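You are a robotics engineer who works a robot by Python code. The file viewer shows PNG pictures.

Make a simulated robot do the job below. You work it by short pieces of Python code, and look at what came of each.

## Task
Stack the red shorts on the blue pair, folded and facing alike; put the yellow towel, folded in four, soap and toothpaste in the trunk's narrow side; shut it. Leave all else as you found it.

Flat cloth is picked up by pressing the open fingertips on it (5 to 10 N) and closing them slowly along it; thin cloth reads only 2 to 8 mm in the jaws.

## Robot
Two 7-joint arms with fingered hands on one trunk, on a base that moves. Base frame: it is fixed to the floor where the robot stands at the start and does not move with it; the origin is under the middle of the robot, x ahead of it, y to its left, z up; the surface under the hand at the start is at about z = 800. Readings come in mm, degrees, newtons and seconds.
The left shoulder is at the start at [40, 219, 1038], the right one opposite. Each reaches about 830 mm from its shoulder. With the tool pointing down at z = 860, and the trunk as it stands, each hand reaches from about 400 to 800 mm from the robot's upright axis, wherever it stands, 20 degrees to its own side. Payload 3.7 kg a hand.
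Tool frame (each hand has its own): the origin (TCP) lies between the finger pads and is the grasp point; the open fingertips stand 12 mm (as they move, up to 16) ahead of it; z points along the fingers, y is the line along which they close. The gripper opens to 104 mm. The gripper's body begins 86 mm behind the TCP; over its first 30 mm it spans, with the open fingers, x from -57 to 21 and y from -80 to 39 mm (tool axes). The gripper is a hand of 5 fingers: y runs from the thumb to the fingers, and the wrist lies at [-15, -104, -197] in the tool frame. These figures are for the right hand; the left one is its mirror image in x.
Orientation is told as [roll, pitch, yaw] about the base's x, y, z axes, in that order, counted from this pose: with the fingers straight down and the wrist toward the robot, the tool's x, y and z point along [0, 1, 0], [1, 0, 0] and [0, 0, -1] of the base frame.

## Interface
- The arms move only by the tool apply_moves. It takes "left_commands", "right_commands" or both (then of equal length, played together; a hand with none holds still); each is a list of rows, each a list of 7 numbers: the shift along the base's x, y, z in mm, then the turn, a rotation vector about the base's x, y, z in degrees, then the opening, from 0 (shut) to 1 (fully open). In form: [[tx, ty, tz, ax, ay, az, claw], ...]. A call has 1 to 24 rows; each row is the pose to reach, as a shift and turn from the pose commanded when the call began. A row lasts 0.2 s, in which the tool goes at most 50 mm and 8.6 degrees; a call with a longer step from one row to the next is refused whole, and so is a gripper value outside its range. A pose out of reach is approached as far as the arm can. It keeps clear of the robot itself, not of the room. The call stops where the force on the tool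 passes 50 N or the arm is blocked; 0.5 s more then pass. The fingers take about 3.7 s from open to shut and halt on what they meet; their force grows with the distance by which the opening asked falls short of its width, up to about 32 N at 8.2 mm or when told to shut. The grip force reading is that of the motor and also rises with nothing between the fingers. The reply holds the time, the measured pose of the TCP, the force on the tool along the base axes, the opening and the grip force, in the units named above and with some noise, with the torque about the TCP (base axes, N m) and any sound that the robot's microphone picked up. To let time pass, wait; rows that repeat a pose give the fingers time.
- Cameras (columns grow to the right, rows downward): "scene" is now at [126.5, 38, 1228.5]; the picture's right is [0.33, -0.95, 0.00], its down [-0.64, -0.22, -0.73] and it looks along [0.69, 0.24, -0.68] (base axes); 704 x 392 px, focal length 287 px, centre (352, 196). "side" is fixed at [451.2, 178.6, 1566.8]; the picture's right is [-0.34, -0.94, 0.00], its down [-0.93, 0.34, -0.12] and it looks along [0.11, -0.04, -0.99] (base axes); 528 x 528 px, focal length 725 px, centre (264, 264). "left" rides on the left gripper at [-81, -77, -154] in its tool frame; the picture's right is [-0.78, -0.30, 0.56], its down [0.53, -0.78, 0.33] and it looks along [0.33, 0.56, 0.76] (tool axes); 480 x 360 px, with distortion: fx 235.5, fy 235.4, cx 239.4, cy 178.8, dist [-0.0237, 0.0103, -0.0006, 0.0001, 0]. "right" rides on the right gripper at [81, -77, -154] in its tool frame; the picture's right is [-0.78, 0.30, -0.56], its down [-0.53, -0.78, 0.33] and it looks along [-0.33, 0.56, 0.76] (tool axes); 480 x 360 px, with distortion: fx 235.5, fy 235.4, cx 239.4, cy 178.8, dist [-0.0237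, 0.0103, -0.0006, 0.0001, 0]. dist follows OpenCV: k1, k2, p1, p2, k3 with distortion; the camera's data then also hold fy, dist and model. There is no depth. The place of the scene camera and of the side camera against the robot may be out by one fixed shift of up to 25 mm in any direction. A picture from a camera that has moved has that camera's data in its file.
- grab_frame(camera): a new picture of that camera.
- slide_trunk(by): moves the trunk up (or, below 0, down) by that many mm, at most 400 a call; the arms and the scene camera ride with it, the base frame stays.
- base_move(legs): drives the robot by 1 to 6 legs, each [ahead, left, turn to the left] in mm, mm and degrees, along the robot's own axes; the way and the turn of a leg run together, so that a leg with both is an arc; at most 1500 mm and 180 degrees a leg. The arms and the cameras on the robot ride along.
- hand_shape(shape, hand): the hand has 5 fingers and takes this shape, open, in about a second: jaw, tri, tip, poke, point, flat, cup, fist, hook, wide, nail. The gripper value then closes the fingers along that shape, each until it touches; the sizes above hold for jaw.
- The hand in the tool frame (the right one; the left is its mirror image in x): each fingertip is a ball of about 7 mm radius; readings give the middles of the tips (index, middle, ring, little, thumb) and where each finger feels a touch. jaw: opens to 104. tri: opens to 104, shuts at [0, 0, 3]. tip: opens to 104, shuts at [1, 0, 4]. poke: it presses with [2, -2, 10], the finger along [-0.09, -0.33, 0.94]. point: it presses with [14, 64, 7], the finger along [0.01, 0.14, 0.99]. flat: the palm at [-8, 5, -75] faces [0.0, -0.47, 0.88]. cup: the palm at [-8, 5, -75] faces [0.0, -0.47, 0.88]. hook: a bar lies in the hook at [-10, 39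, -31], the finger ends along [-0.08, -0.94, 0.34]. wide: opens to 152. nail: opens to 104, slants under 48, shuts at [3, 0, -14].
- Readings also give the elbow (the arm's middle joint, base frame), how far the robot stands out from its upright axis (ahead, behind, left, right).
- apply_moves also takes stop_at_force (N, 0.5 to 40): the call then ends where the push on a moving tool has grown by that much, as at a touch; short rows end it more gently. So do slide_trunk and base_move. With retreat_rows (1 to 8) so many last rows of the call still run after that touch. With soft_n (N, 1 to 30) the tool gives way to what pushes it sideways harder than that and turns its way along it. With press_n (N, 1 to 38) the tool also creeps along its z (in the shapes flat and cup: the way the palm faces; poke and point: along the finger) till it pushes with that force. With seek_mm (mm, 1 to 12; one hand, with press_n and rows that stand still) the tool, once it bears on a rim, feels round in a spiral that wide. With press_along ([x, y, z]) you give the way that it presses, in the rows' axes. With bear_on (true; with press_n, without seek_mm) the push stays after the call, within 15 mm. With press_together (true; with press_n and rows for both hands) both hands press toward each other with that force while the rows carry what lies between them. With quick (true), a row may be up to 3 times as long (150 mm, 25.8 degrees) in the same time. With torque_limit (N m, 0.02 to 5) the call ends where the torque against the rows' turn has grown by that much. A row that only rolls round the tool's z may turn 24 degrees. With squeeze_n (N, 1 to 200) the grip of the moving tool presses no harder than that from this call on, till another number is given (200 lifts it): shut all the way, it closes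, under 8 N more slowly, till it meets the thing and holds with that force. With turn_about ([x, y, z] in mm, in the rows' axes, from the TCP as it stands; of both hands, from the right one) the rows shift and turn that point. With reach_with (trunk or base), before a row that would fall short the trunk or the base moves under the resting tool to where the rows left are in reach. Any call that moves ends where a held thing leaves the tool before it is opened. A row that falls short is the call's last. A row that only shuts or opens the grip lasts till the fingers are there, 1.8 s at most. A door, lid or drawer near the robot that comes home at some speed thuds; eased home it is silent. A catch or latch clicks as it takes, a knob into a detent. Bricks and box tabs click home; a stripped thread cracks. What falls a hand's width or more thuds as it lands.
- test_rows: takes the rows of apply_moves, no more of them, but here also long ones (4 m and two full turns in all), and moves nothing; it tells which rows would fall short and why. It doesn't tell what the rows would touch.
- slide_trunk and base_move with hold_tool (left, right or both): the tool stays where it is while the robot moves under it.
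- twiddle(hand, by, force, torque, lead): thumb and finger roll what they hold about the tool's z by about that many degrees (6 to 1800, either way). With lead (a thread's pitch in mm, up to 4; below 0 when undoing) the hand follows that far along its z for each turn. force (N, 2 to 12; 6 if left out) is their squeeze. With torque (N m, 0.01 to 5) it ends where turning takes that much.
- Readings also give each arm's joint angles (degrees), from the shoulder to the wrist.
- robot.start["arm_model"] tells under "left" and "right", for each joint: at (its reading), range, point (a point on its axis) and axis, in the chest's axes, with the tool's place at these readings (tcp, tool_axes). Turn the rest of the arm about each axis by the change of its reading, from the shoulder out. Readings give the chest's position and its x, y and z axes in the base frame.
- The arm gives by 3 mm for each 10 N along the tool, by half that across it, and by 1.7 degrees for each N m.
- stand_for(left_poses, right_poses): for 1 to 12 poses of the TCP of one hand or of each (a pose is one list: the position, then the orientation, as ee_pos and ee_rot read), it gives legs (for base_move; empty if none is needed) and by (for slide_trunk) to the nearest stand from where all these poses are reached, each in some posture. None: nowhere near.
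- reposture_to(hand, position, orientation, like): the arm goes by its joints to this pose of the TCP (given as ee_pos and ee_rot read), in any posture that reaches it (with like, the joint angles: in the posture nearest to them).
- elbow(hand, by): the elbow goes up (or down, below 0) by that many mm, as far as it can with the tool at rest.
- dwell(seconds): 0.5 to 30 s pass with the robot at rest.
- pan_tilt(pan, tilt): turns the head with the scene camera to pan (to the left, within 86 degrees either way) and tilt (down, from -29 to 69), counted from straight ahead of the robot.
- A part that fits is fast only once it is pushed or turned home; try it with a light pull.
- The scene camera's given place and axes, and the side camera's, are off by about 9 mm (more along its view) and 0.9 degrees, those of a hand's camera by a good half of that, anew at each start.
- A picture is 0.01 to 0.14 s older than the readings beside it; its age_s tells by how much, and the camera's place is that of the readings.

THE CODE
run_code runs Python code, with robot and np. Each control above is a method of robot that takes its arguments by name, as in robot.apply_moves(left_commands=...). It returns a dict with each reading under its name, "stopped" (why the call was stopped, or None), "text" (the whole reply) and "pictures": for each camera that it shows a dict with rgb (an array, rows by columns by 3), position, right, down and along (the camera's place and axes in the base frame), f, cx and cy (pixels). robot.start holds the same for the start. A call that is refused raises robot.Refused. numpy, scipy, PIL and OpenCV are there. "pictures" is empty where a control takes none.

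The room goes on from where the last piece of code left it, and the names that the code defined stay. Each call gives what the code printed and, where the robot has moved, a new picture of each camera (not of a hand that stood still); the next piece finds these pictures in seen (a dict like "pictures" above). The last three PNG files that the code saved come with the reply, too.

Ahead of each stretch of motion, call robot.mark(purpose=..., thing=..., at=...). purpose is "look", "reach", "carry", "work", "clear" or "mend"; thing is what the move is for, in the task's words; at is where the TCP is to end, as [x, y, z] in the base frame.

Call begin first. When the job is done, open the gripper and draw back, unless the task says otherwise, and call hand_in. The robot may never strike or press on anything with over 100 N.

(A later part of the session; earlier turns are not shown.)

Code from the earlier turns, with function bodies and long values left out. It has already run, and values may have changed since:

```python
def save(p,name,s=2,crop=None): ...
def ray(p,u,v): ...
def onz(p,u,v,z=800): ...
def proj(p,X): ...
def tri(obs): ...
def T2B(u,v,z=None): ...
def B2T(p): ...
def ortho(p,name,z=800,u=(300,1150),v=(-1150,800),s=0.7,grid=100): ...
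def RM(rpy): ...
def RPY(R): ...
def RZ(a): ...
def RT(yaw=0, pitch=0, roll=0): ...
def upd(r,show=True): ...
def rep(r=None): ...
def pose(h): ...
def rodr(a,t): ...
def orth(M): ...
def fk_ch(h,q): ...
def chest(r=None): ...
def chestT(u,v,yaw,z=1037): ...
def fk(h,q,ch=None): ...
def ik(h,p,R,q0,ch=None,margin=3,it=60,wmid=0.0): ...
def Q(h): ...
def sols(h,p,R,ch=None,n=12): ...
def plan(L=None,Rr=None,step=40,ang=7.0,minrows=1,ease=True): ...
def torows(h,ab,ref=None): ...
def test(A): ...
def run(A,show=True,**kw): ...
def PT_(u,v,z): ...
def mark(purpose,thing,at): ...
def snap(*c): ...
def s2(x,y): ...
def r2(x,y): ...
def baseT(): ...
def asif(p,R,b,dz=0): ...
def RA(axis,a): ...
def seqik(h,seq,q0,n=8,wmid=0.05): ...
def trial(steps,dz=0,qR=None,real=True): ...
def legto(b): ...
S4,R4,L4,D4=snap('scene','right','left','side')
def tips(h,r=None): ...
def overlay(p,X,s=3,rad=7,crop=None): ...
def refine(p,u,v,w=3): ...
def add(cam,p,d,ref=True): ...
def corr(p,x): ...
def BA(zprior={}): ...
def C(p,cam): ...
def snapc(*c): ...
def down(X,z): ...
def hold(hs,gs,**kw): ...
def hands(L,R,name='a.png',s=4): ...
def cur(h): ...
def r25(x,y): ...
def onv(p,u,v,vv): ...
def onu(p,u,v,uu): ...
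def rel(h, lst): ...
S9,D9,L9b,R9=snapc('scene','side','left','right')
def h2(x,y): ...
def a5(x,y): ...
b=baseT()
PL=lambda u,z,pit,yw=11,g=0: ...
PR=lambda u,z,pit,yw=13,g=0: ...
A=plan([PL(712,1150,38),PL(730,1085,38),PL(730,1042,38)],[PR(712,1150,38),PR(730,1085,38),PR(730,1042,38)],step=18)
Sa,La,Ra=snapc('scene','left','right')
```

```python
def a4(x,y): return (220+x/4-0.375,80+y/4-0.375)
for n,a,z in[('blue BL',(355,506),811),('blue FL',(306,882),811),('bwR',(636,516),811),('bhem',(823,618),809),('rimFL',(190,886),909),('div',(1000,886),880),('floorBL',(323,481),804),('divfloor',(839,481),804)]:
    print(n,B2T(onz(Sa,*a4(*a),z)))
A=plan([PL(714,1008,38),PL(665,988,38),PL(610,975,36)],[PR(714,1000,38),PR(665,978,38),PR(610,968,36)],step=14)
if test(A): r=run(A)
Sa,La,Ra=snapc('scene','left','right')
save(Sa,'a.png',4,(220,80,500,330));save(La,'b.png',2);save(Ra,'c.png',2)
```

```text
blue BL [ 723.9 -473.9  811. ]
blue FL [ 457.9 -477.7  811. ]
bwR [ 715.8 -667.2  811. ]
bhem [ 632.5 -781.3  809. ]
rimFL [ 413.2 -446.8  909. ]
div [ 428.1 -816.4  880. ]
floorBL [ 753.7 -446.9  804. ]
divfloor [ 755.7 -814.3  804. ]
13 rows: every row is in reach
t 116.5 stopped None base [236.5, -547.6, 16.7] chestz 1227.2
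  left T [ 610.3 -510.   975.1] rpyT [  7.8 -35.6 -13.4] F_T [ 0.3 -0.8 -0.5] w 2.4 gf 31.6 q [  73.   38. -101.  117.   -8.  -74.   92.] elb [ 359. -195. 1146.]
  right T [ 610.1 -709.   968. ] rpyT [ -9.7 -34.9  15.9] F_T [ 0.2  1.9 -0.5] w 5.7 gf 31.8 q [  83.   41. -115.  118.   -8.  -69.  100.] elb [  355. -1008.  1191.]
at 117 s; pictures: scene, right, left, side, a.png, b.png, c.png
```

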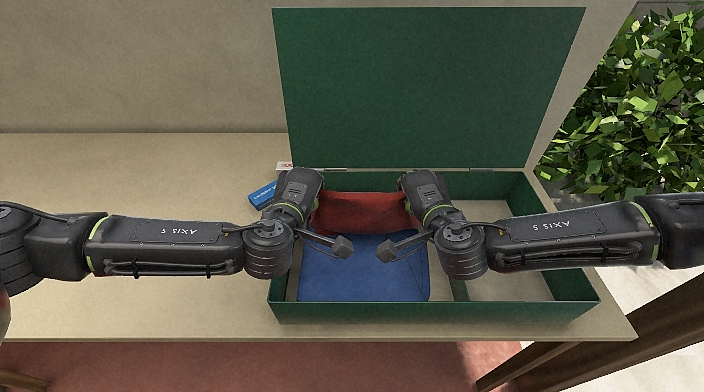

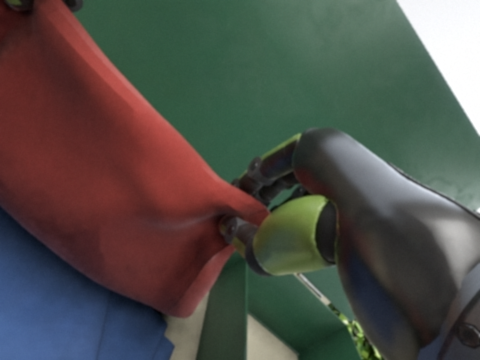

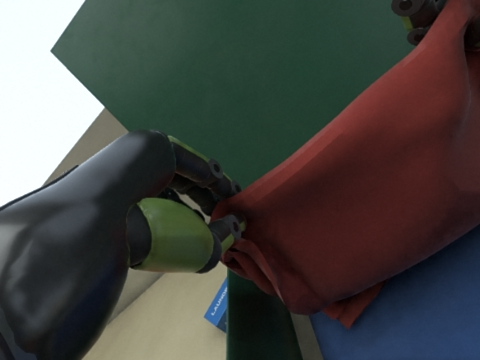

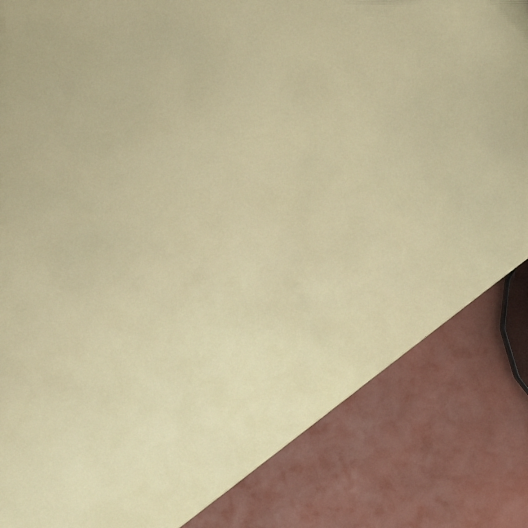

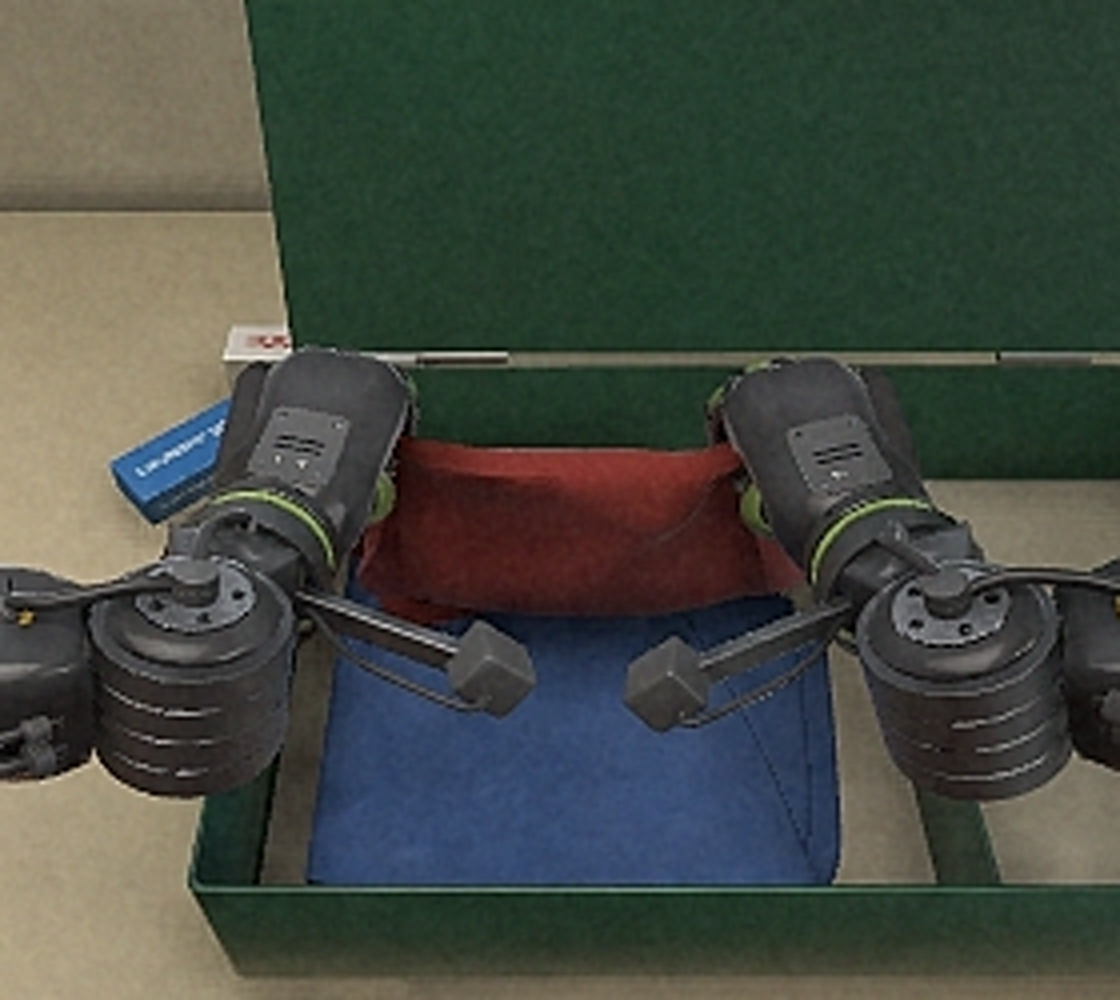

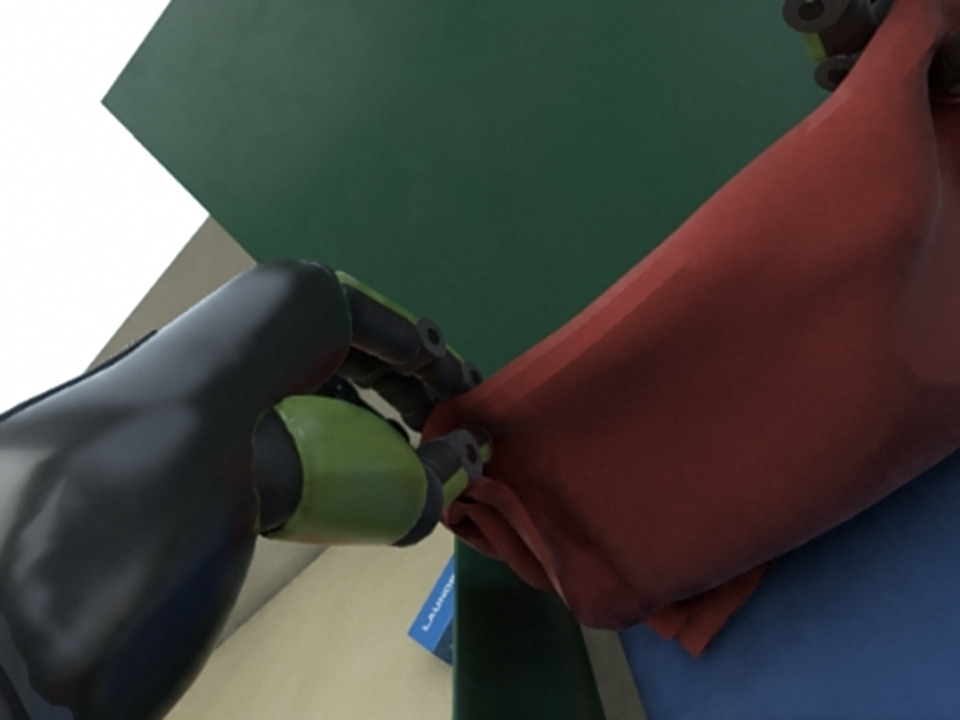

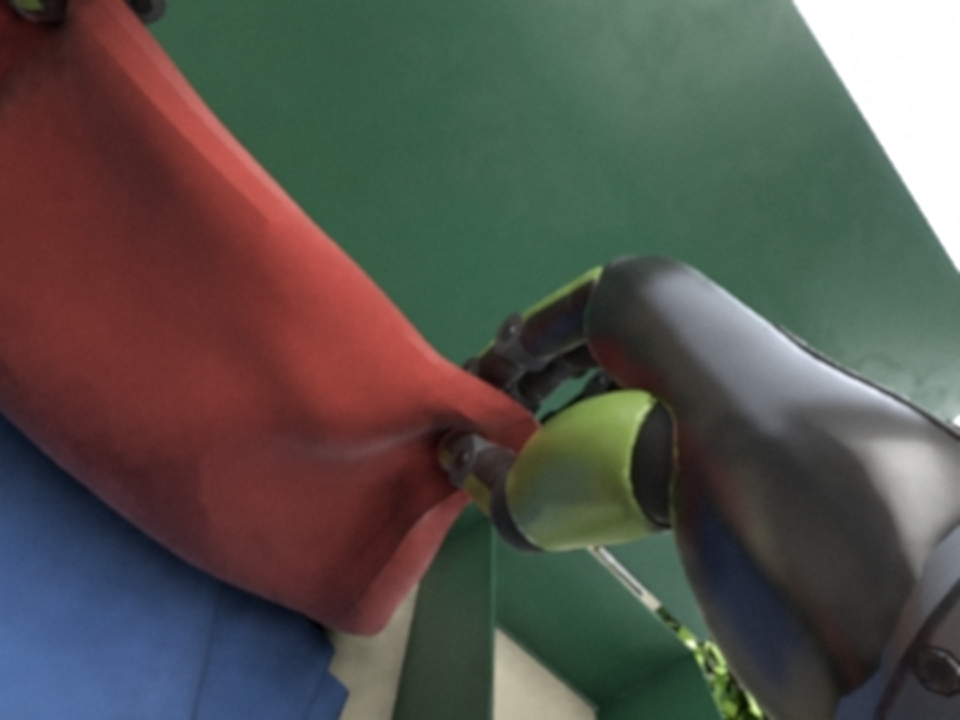

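```python
A=plan([PL(603,1012,40),PL(580,1000,40)],[PR(600,985,38),PR(580,975,38)],step=12)
if test(A): r=run(A)
Sa,La,Ra=snapc('scene','left','right')
save(Sa,'a.png',4,(220,80,500,330));save(La,'b.png',2)
```

```text
7 rows: every row is in reach
t 118.6 stopped None base [236.5, -547.6, 16.7] chestz 1225.9
  left T [ 579.6 -509.8 1000. ] rpyT [  9.3 -39.  -14.5] F_T [ 0.5 -1.4 -1.4] w 2.4 gf 31.9 q [  73.   39. -102.  126.  -12.  -81.   91.] elb [ 354. -188. 1148.]
  right T [ 580.6 -707.2  974.6] rpyT [ -9.8 -36.8  16.4] F_T [-0.3  1.3 -0.1] w 5.7 gf 32.1 q [  82.   43. -116.  125.  -12.  -75.  100.] elb [  349. -1015.  1185.]
at 119 s; pictures: scene, right, left, side, a.png, b.png
```

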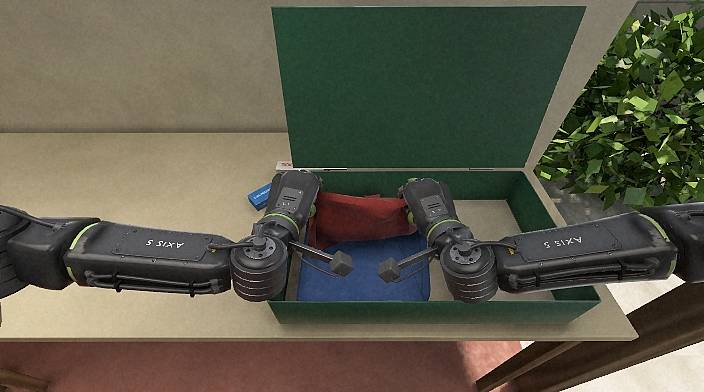

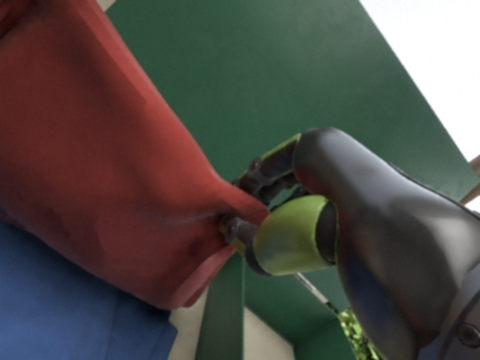

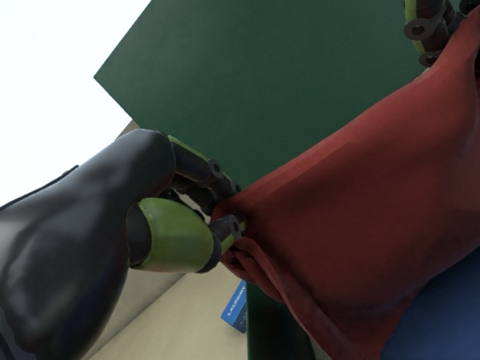

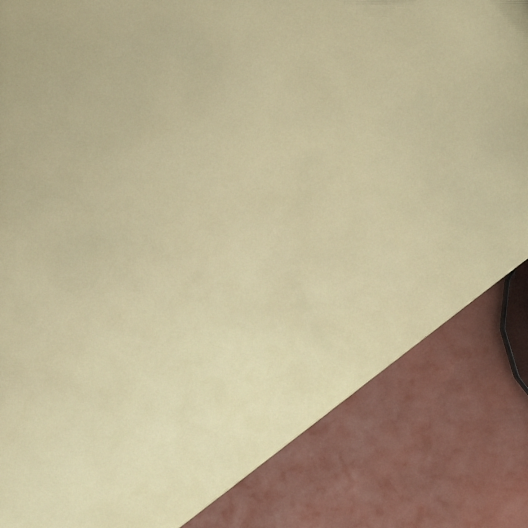

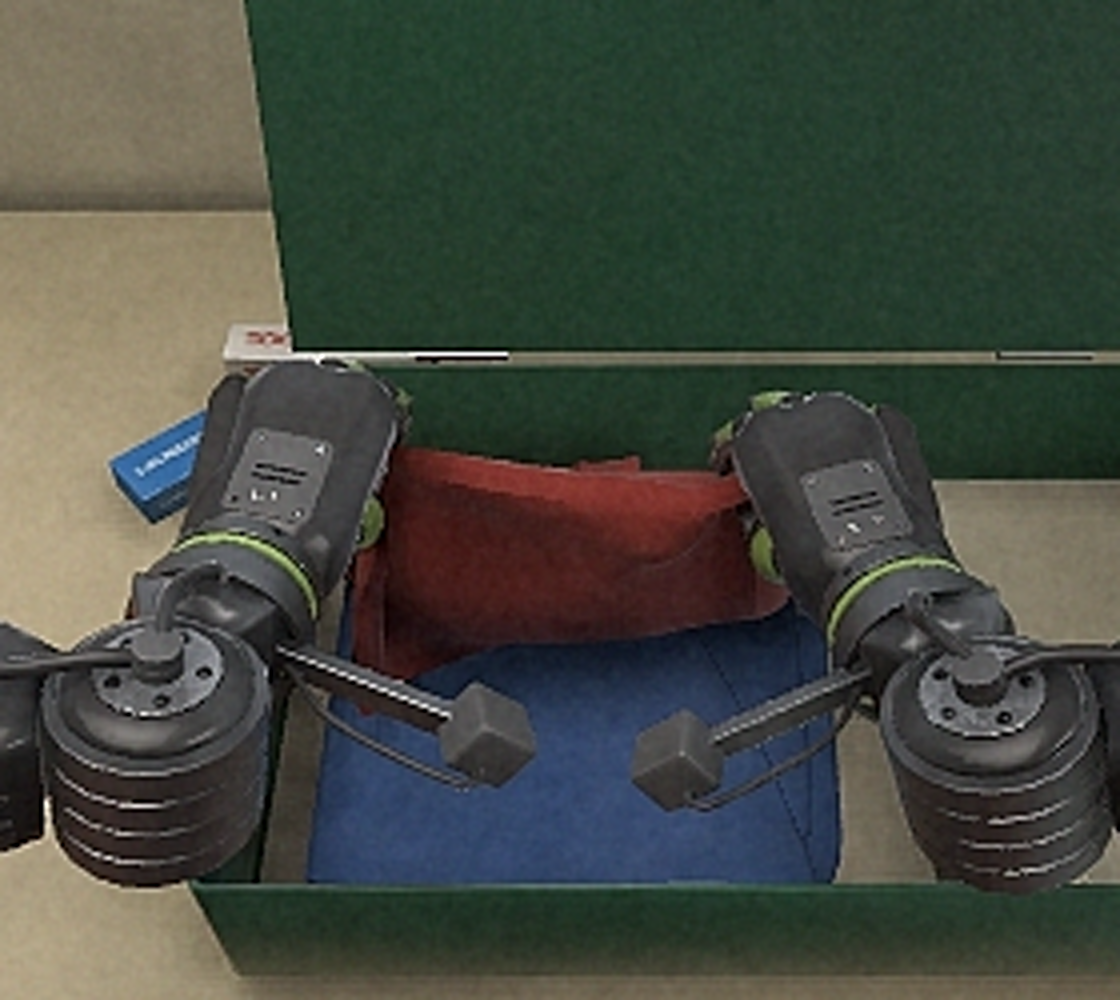

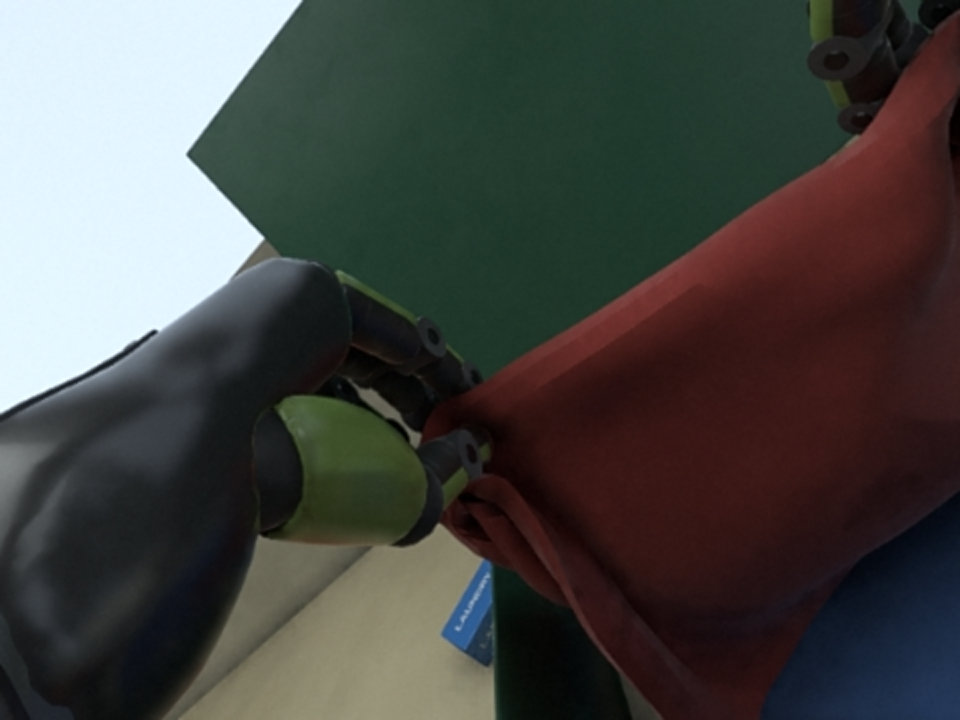

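```python
mark('mend','red shorts',PT_(585,-708,950))
PR2=lambda u,v,z,pit:(PT_(u,v,z),RA('v',-pit)@RT(13),0)
A=plan([PL(635,1026,40),PL(705,1024,40),PL(706,1003,40),PL(650,986,38),PL(580,955,32)],[PR2(620,-703,990,38),PR2(670,-702,995,38),PR2(676,-705,985,38),PR2(640,-708,972,38),PR2(580,-708,948,32)],step=14)
if test(A): r=run(A)
Sa,La,Ra=snapc('scene','left','right')
save(Sa,'a.png',4,(220,80,500,330));save(La,'b.png',2)
```

```text
22 rows: every row is in reach
t 123.8 stopped None base [236.5, -547.6, 16.7] chestz 1226.7
  left T [ 580.5 -510.8  955.1] rpyT [  6.8 -31.4 -13.1] F_T [-0.  -0.7 -0.7] w 2.4 gf 31.8 q [  71.   39. -101.  121.   -6.  -76.   91.] elb [ 353. -192. 1138.]
  right T [ 579.9 -708.8  947.2] rpyT [ -7.7 -31.2  15.2] F_T [ 0.   1.1 -0.5] w 5.7 gf 32.1 q [  82.   42. -116.  122.   -8.  -71.  100.] elb [  350. -1013.  1182.]
at 124 s; pictures: scene, right, left, side, a.png, b.png
```

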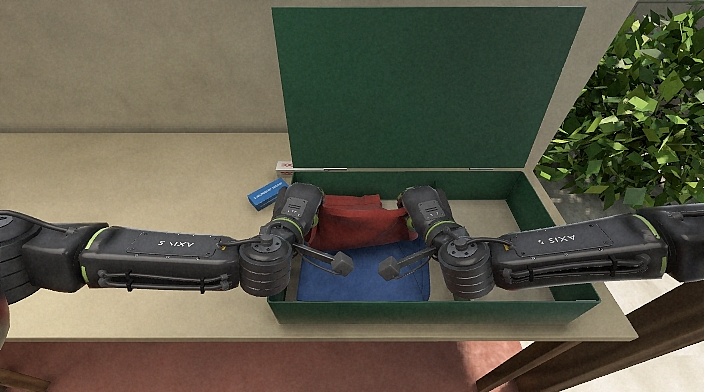

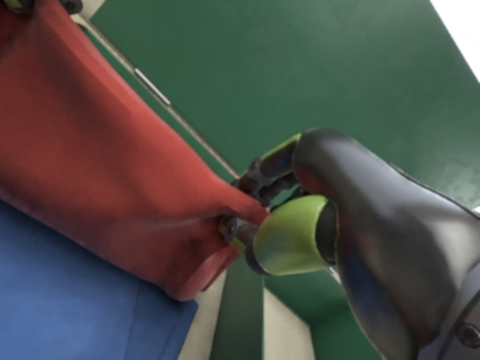

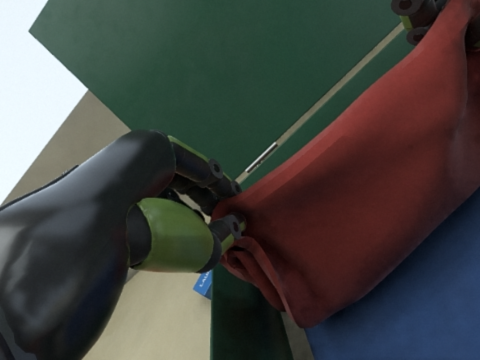

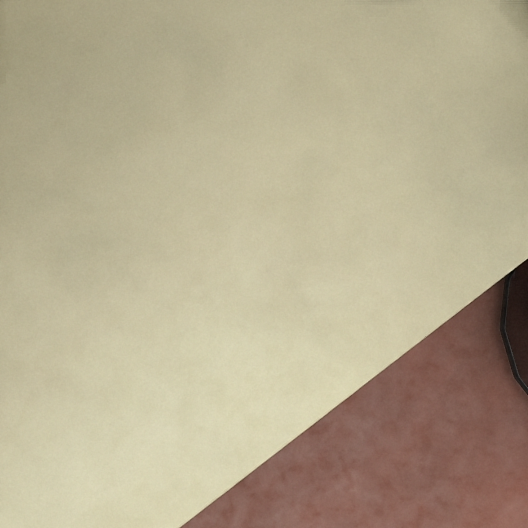

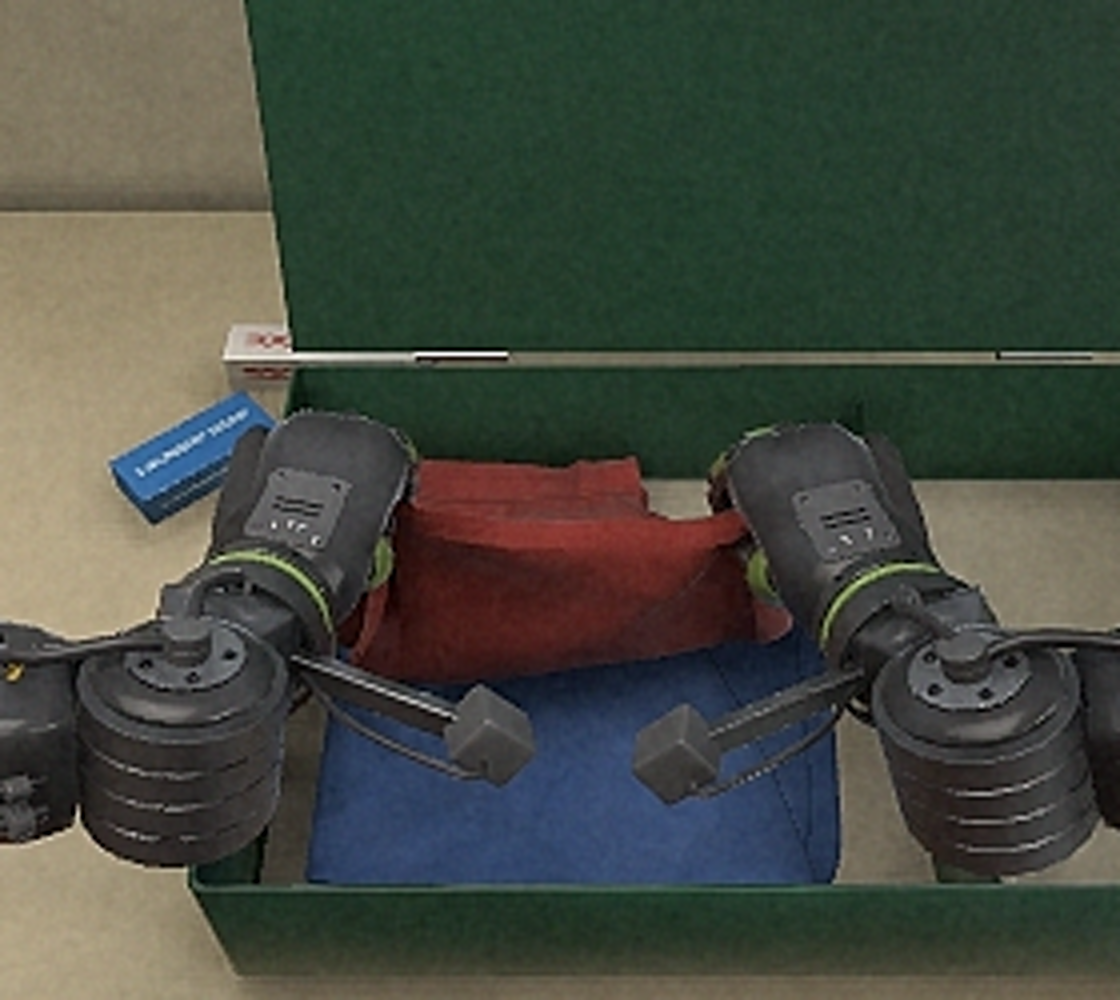

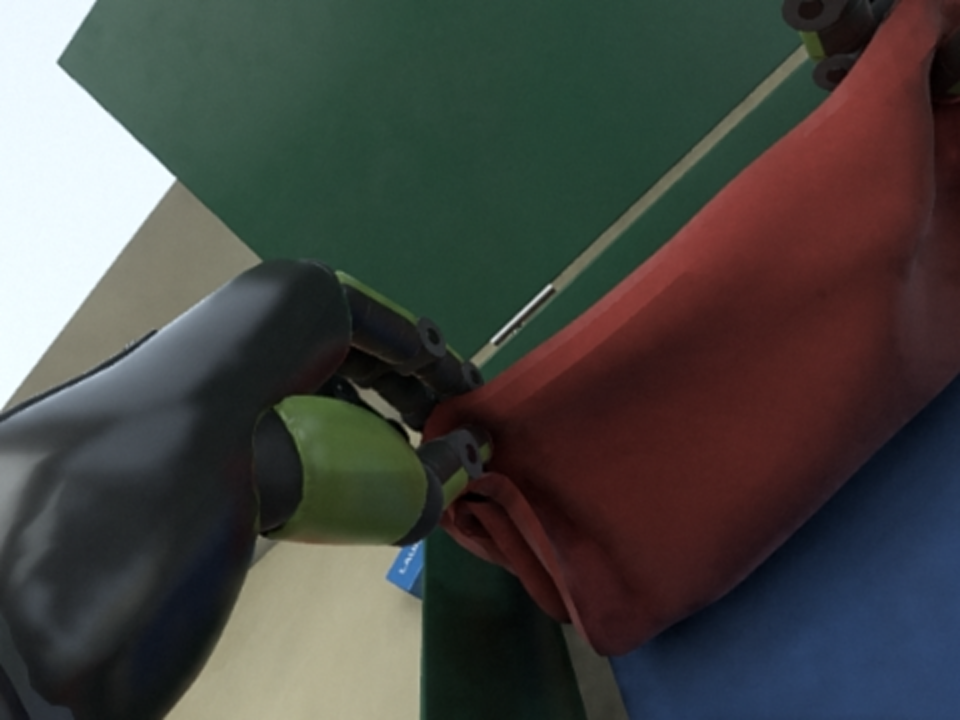

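```python
mark('carry','red shorts',PT_(486,-708,838))
A=plan([PL(538,915,17),PL(503,875,4),PL(484,842,-3)],[PR(540,912,17),PR(506,875,4),PR(488,842,-3)],step=16,ang=5)
if test(A): r=run(A,stop_at_force=8)
Sa,La,Ra=snapc('scene','left','right')
save(Sa,'a.png',4,(220,120,500,370));save(La,'b.png',2);save(Ra,'c.png',2)
```

```text
11 rows: every row is in reach
t 130.7 stopped stopped in row 11 (right hand): the force on the tool changed by as much as was asked; the commanded pose now lies on the row's line, as far along as the tool got base [236.5, -547.6, 16.7] chestz 1227.2
  left T [ 485.1 -509.9  846.9] rpyT [ -0.4   2.5 -10.7] F_T [ 1.  -0.9  3.8] w 2.4 gf 31.6 q [  68.   38. -102.  118.   27.  -70.   86.] elb [ 351. -195. 1127.]
  right T [ 489.6 -706.8  847.8] rpyT [ 0.5  2.4 13.2] F_T [ 0.9 -0.1  3.9] w 4.5 gf 32.1 q [  82.   40. -118.  119.   28.  -59.   91.] elb [  357. -1004.  1183.]
at 131 s; pictures: scene, right, left, side, a.png, b.png, c.png
```

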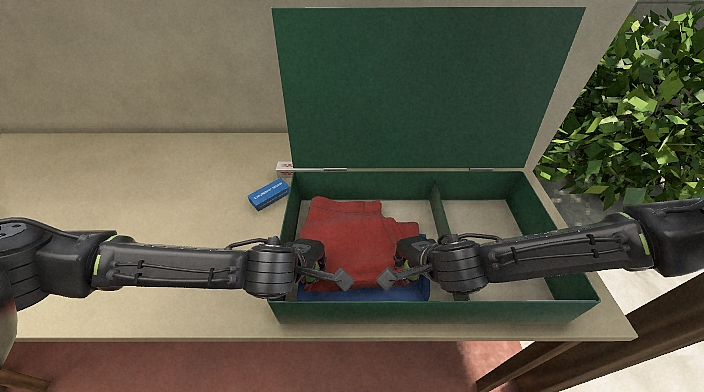

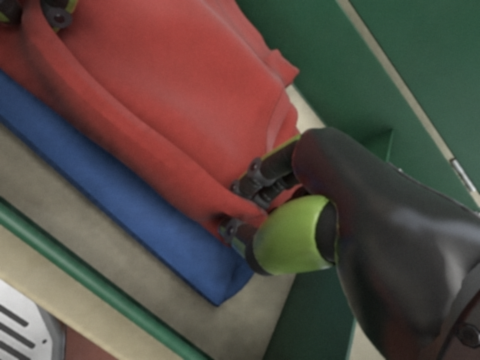

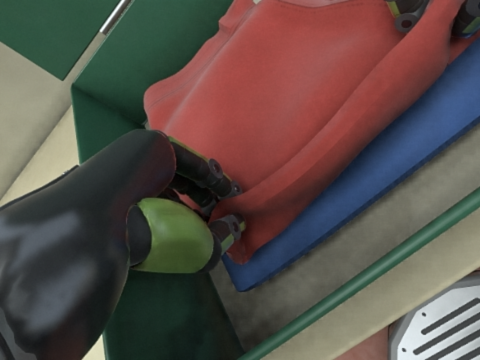

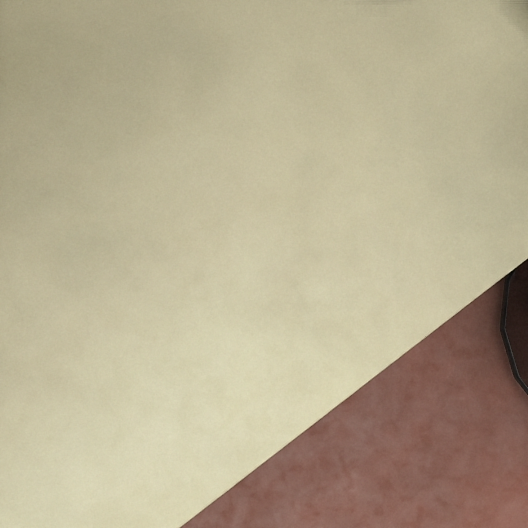

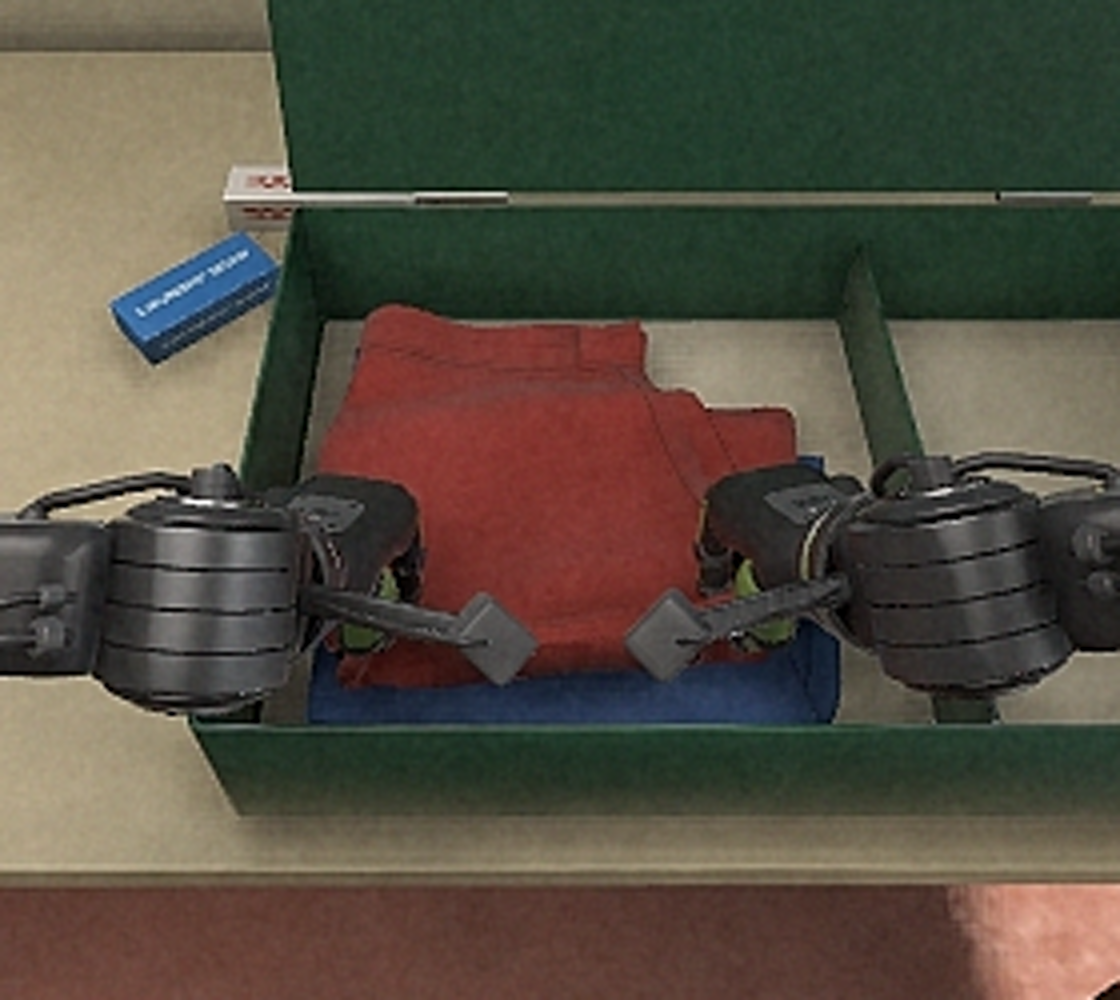

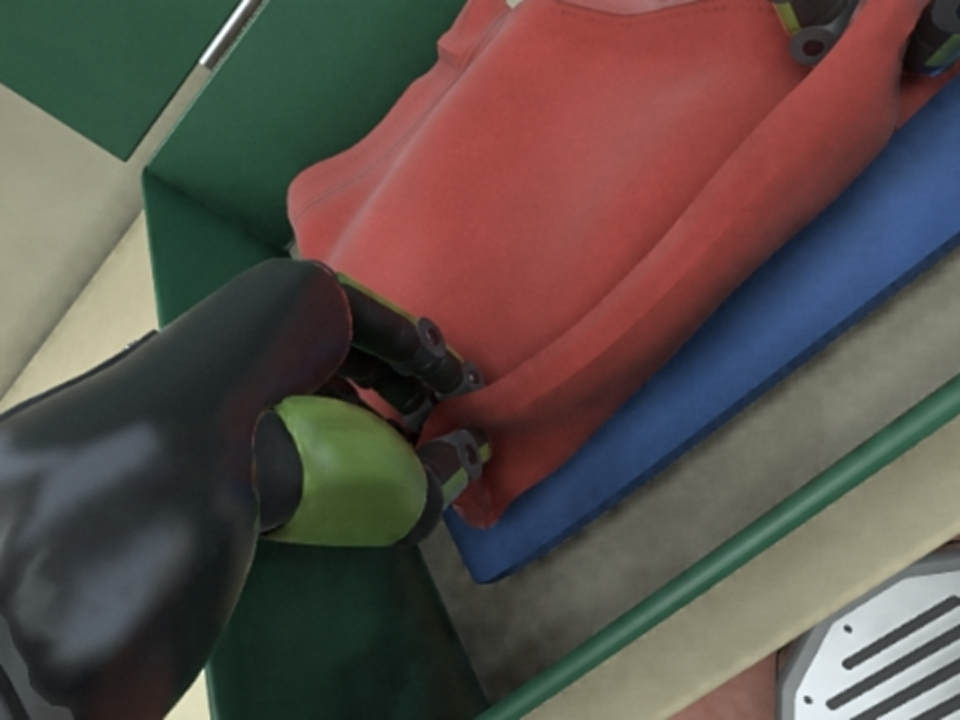

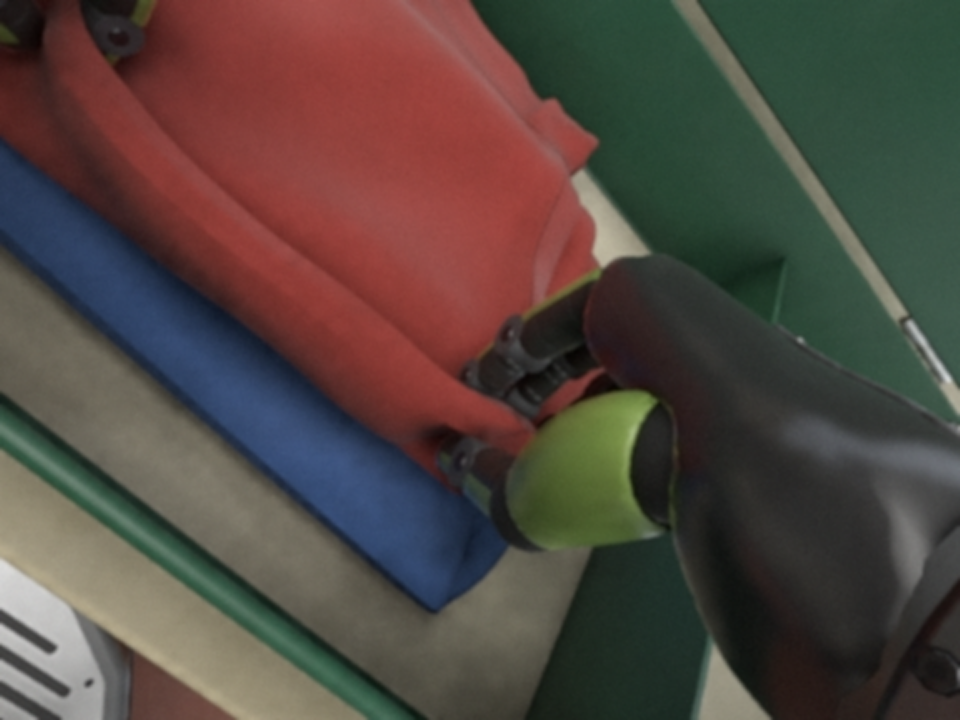

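```python
mark('clear','red shorts',PT_(500,-740,1010))
A=plan([PL(485,852,-3,g=0.12),PL(484,855,-3,g=0.3)],[PR(489,853,-3,g=0.12),PR(488,856,-3,g=0.3)],minrows=2);
r=run({h:[(lambda x:(x[0],x[1],x[2]))(A[h][-1])] for h in A},show=False)
r=hold(['left','right'],[0.3,0.3])
A=plan([PL(472,872,-5,g=0.3),PL(466,910,-5,g=0.35),(PT_(480,-470,1000),RT(-20),0.5)],[PR(472,874,-5,g=0.3),PR(464,910,-5,g=0.35),(PT_(480,-750,1000),RT(20),0.5)],step=22)
if test(A): r=run(A)
Sa,La,Ra=snapc('scene','left','right')
save(Sa,'a.png',4,(220,120,500,370));save(La,'b.png',2);save(Ra,'c.png',2)
```

```text
9 rows: every row is in reach
t 134.9 stopped None base [236.5, -547.6, 16.7] chestz 1227.0
  left T [ 480.5 -470.9 1000.3] rpyT [ -0.3   0.1 -20.1] F_T [-0.3 -0.2  0. ] w 50.7 gf 0.1 q [ 86.  53. -92. 133.  51. -70.  67.] elb [ 317. -135. 1213.]
  right T [ 480.8 -750.2 1000.3] rpyT [-0.2  0.1 20.2] F_T [-0.1 -0.7  0.2] w 50.7 gf 0.0 q [ 105.   57. -114.  133.   53.  -58.   68.] elb [  291. -1068.  1269.]
at 135 s; pictures: scene, right, left, side, a.png, b.png, c.png
```

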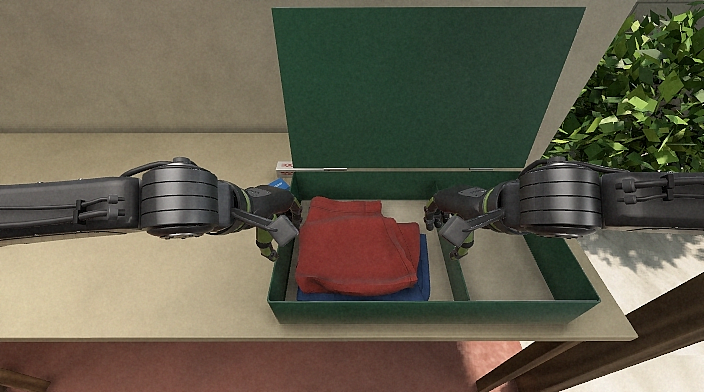

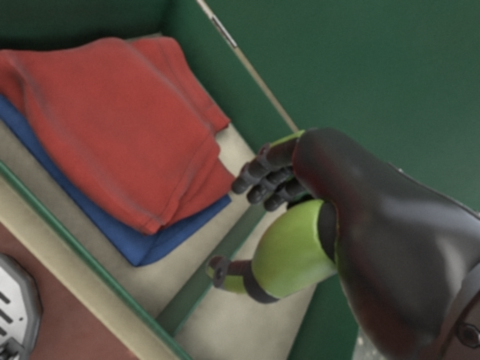

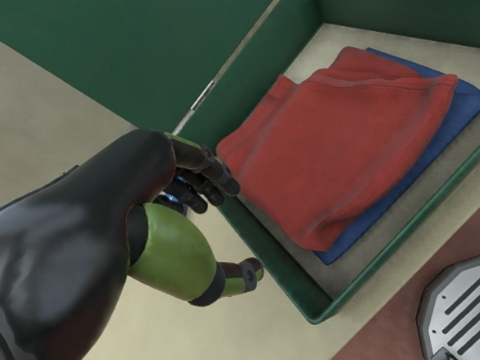

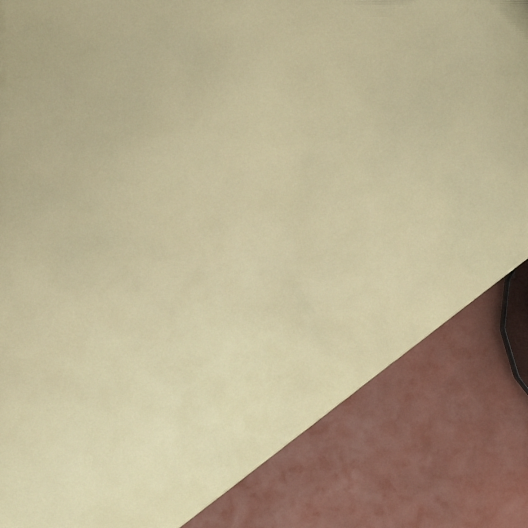

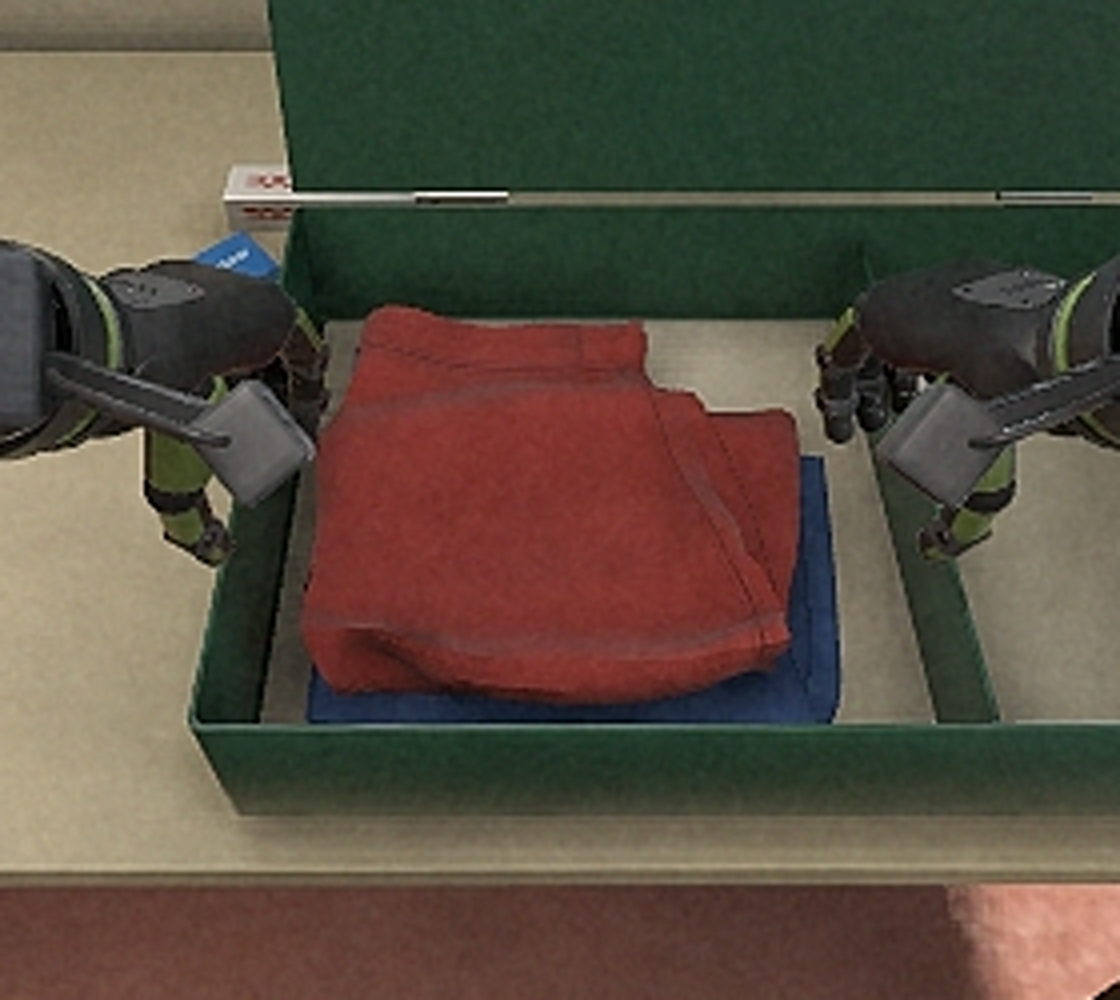

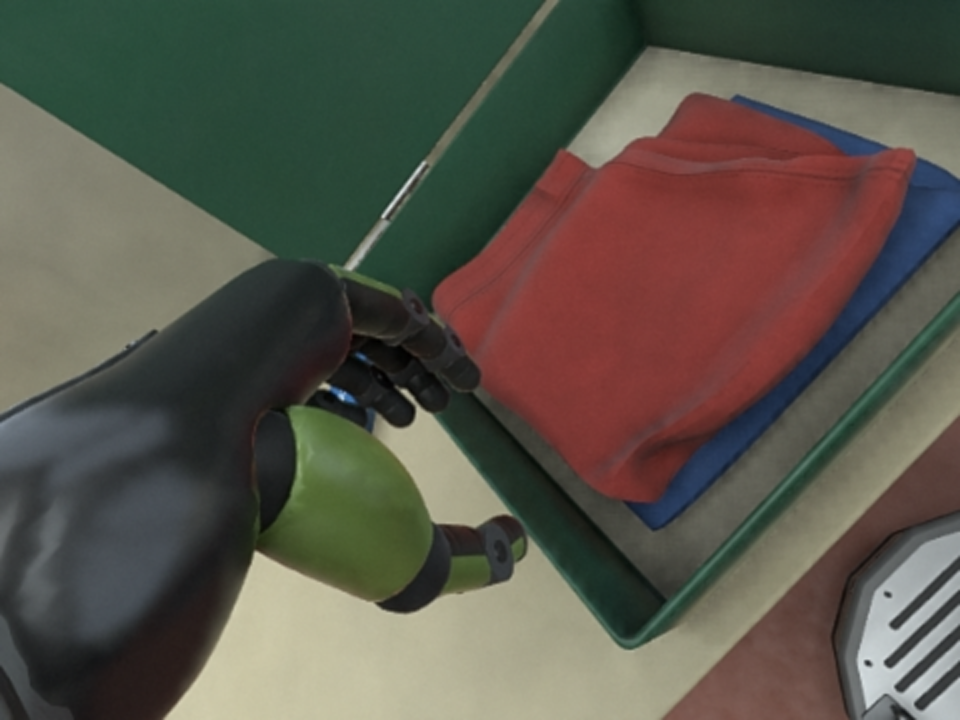

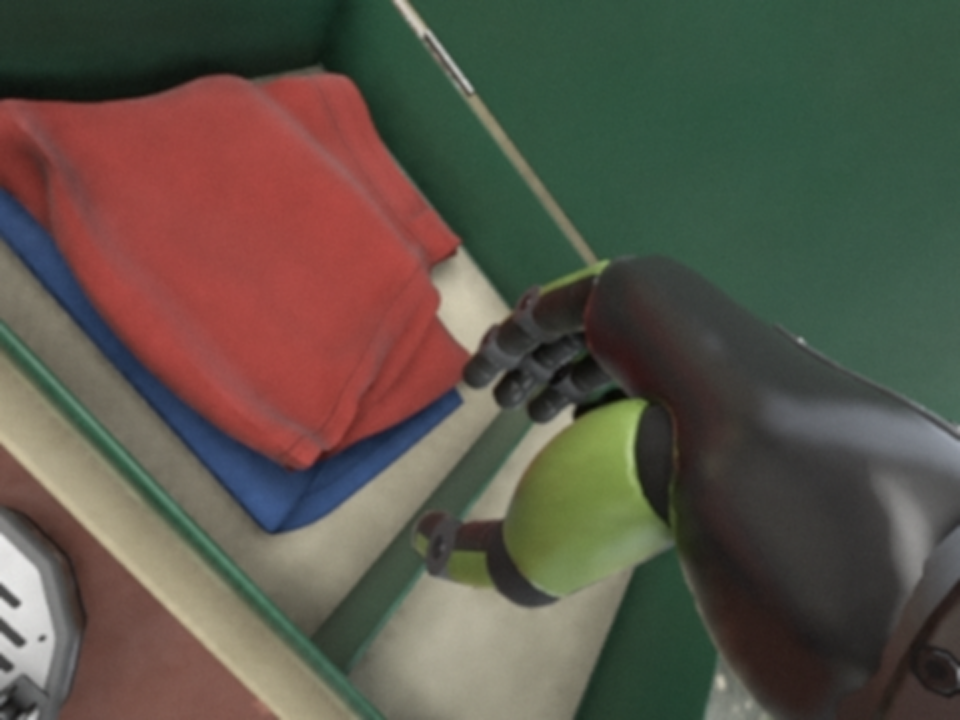

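```python
def a4(x,y): return (220+x/4-0.375,120+y/4-0.375)
for n,s,l,rr in[('red fold R',(790,640),(912,152),(305,466)),('red waist R',(642,324),(563,150),(459,244)),('blue FR',None,(959,215),(272,533)),('blue hem',(823,457),(735,97),(462,402)),('red waist L',(385,307),(437,292),(345,76)),('hip',(698,393),(640,140),(438,300))]:
    ob=[(La,*h2(*l)),(Ra,*h2(*rr))]+([(Sa,*a4(*s))] if s else [])
    X,e=tri(ob);print(n,B2T(X),e)
save(S4,'a.png',8,(168,38,332,132));save(L4,'b.png',5,(280,0,480,115));save(S9,'c.png',9,(38,185,180,262))
```

```text
red fold R [ 475.3 -724.8  868.3] [1.8, 2.1, 1.3]
red waist R [ 714.6 -666.3  844.5] [1.3, 1.1, 1.1]
blue FR [ 453.5 -747.4  790.9] [0.7, 0.7]
blue hem [ 632.5 -779.   807.6] [1.1, 1.8, 1.1]
red waist L [ 714.8 -496.1  858.2] [1.6, 0.5, 1.4]
hip [ 649.8 -696.1  848.1] [0.9, 1.9, 1.6]
at 135 s; pictures: a.png, b.png, c.png
```

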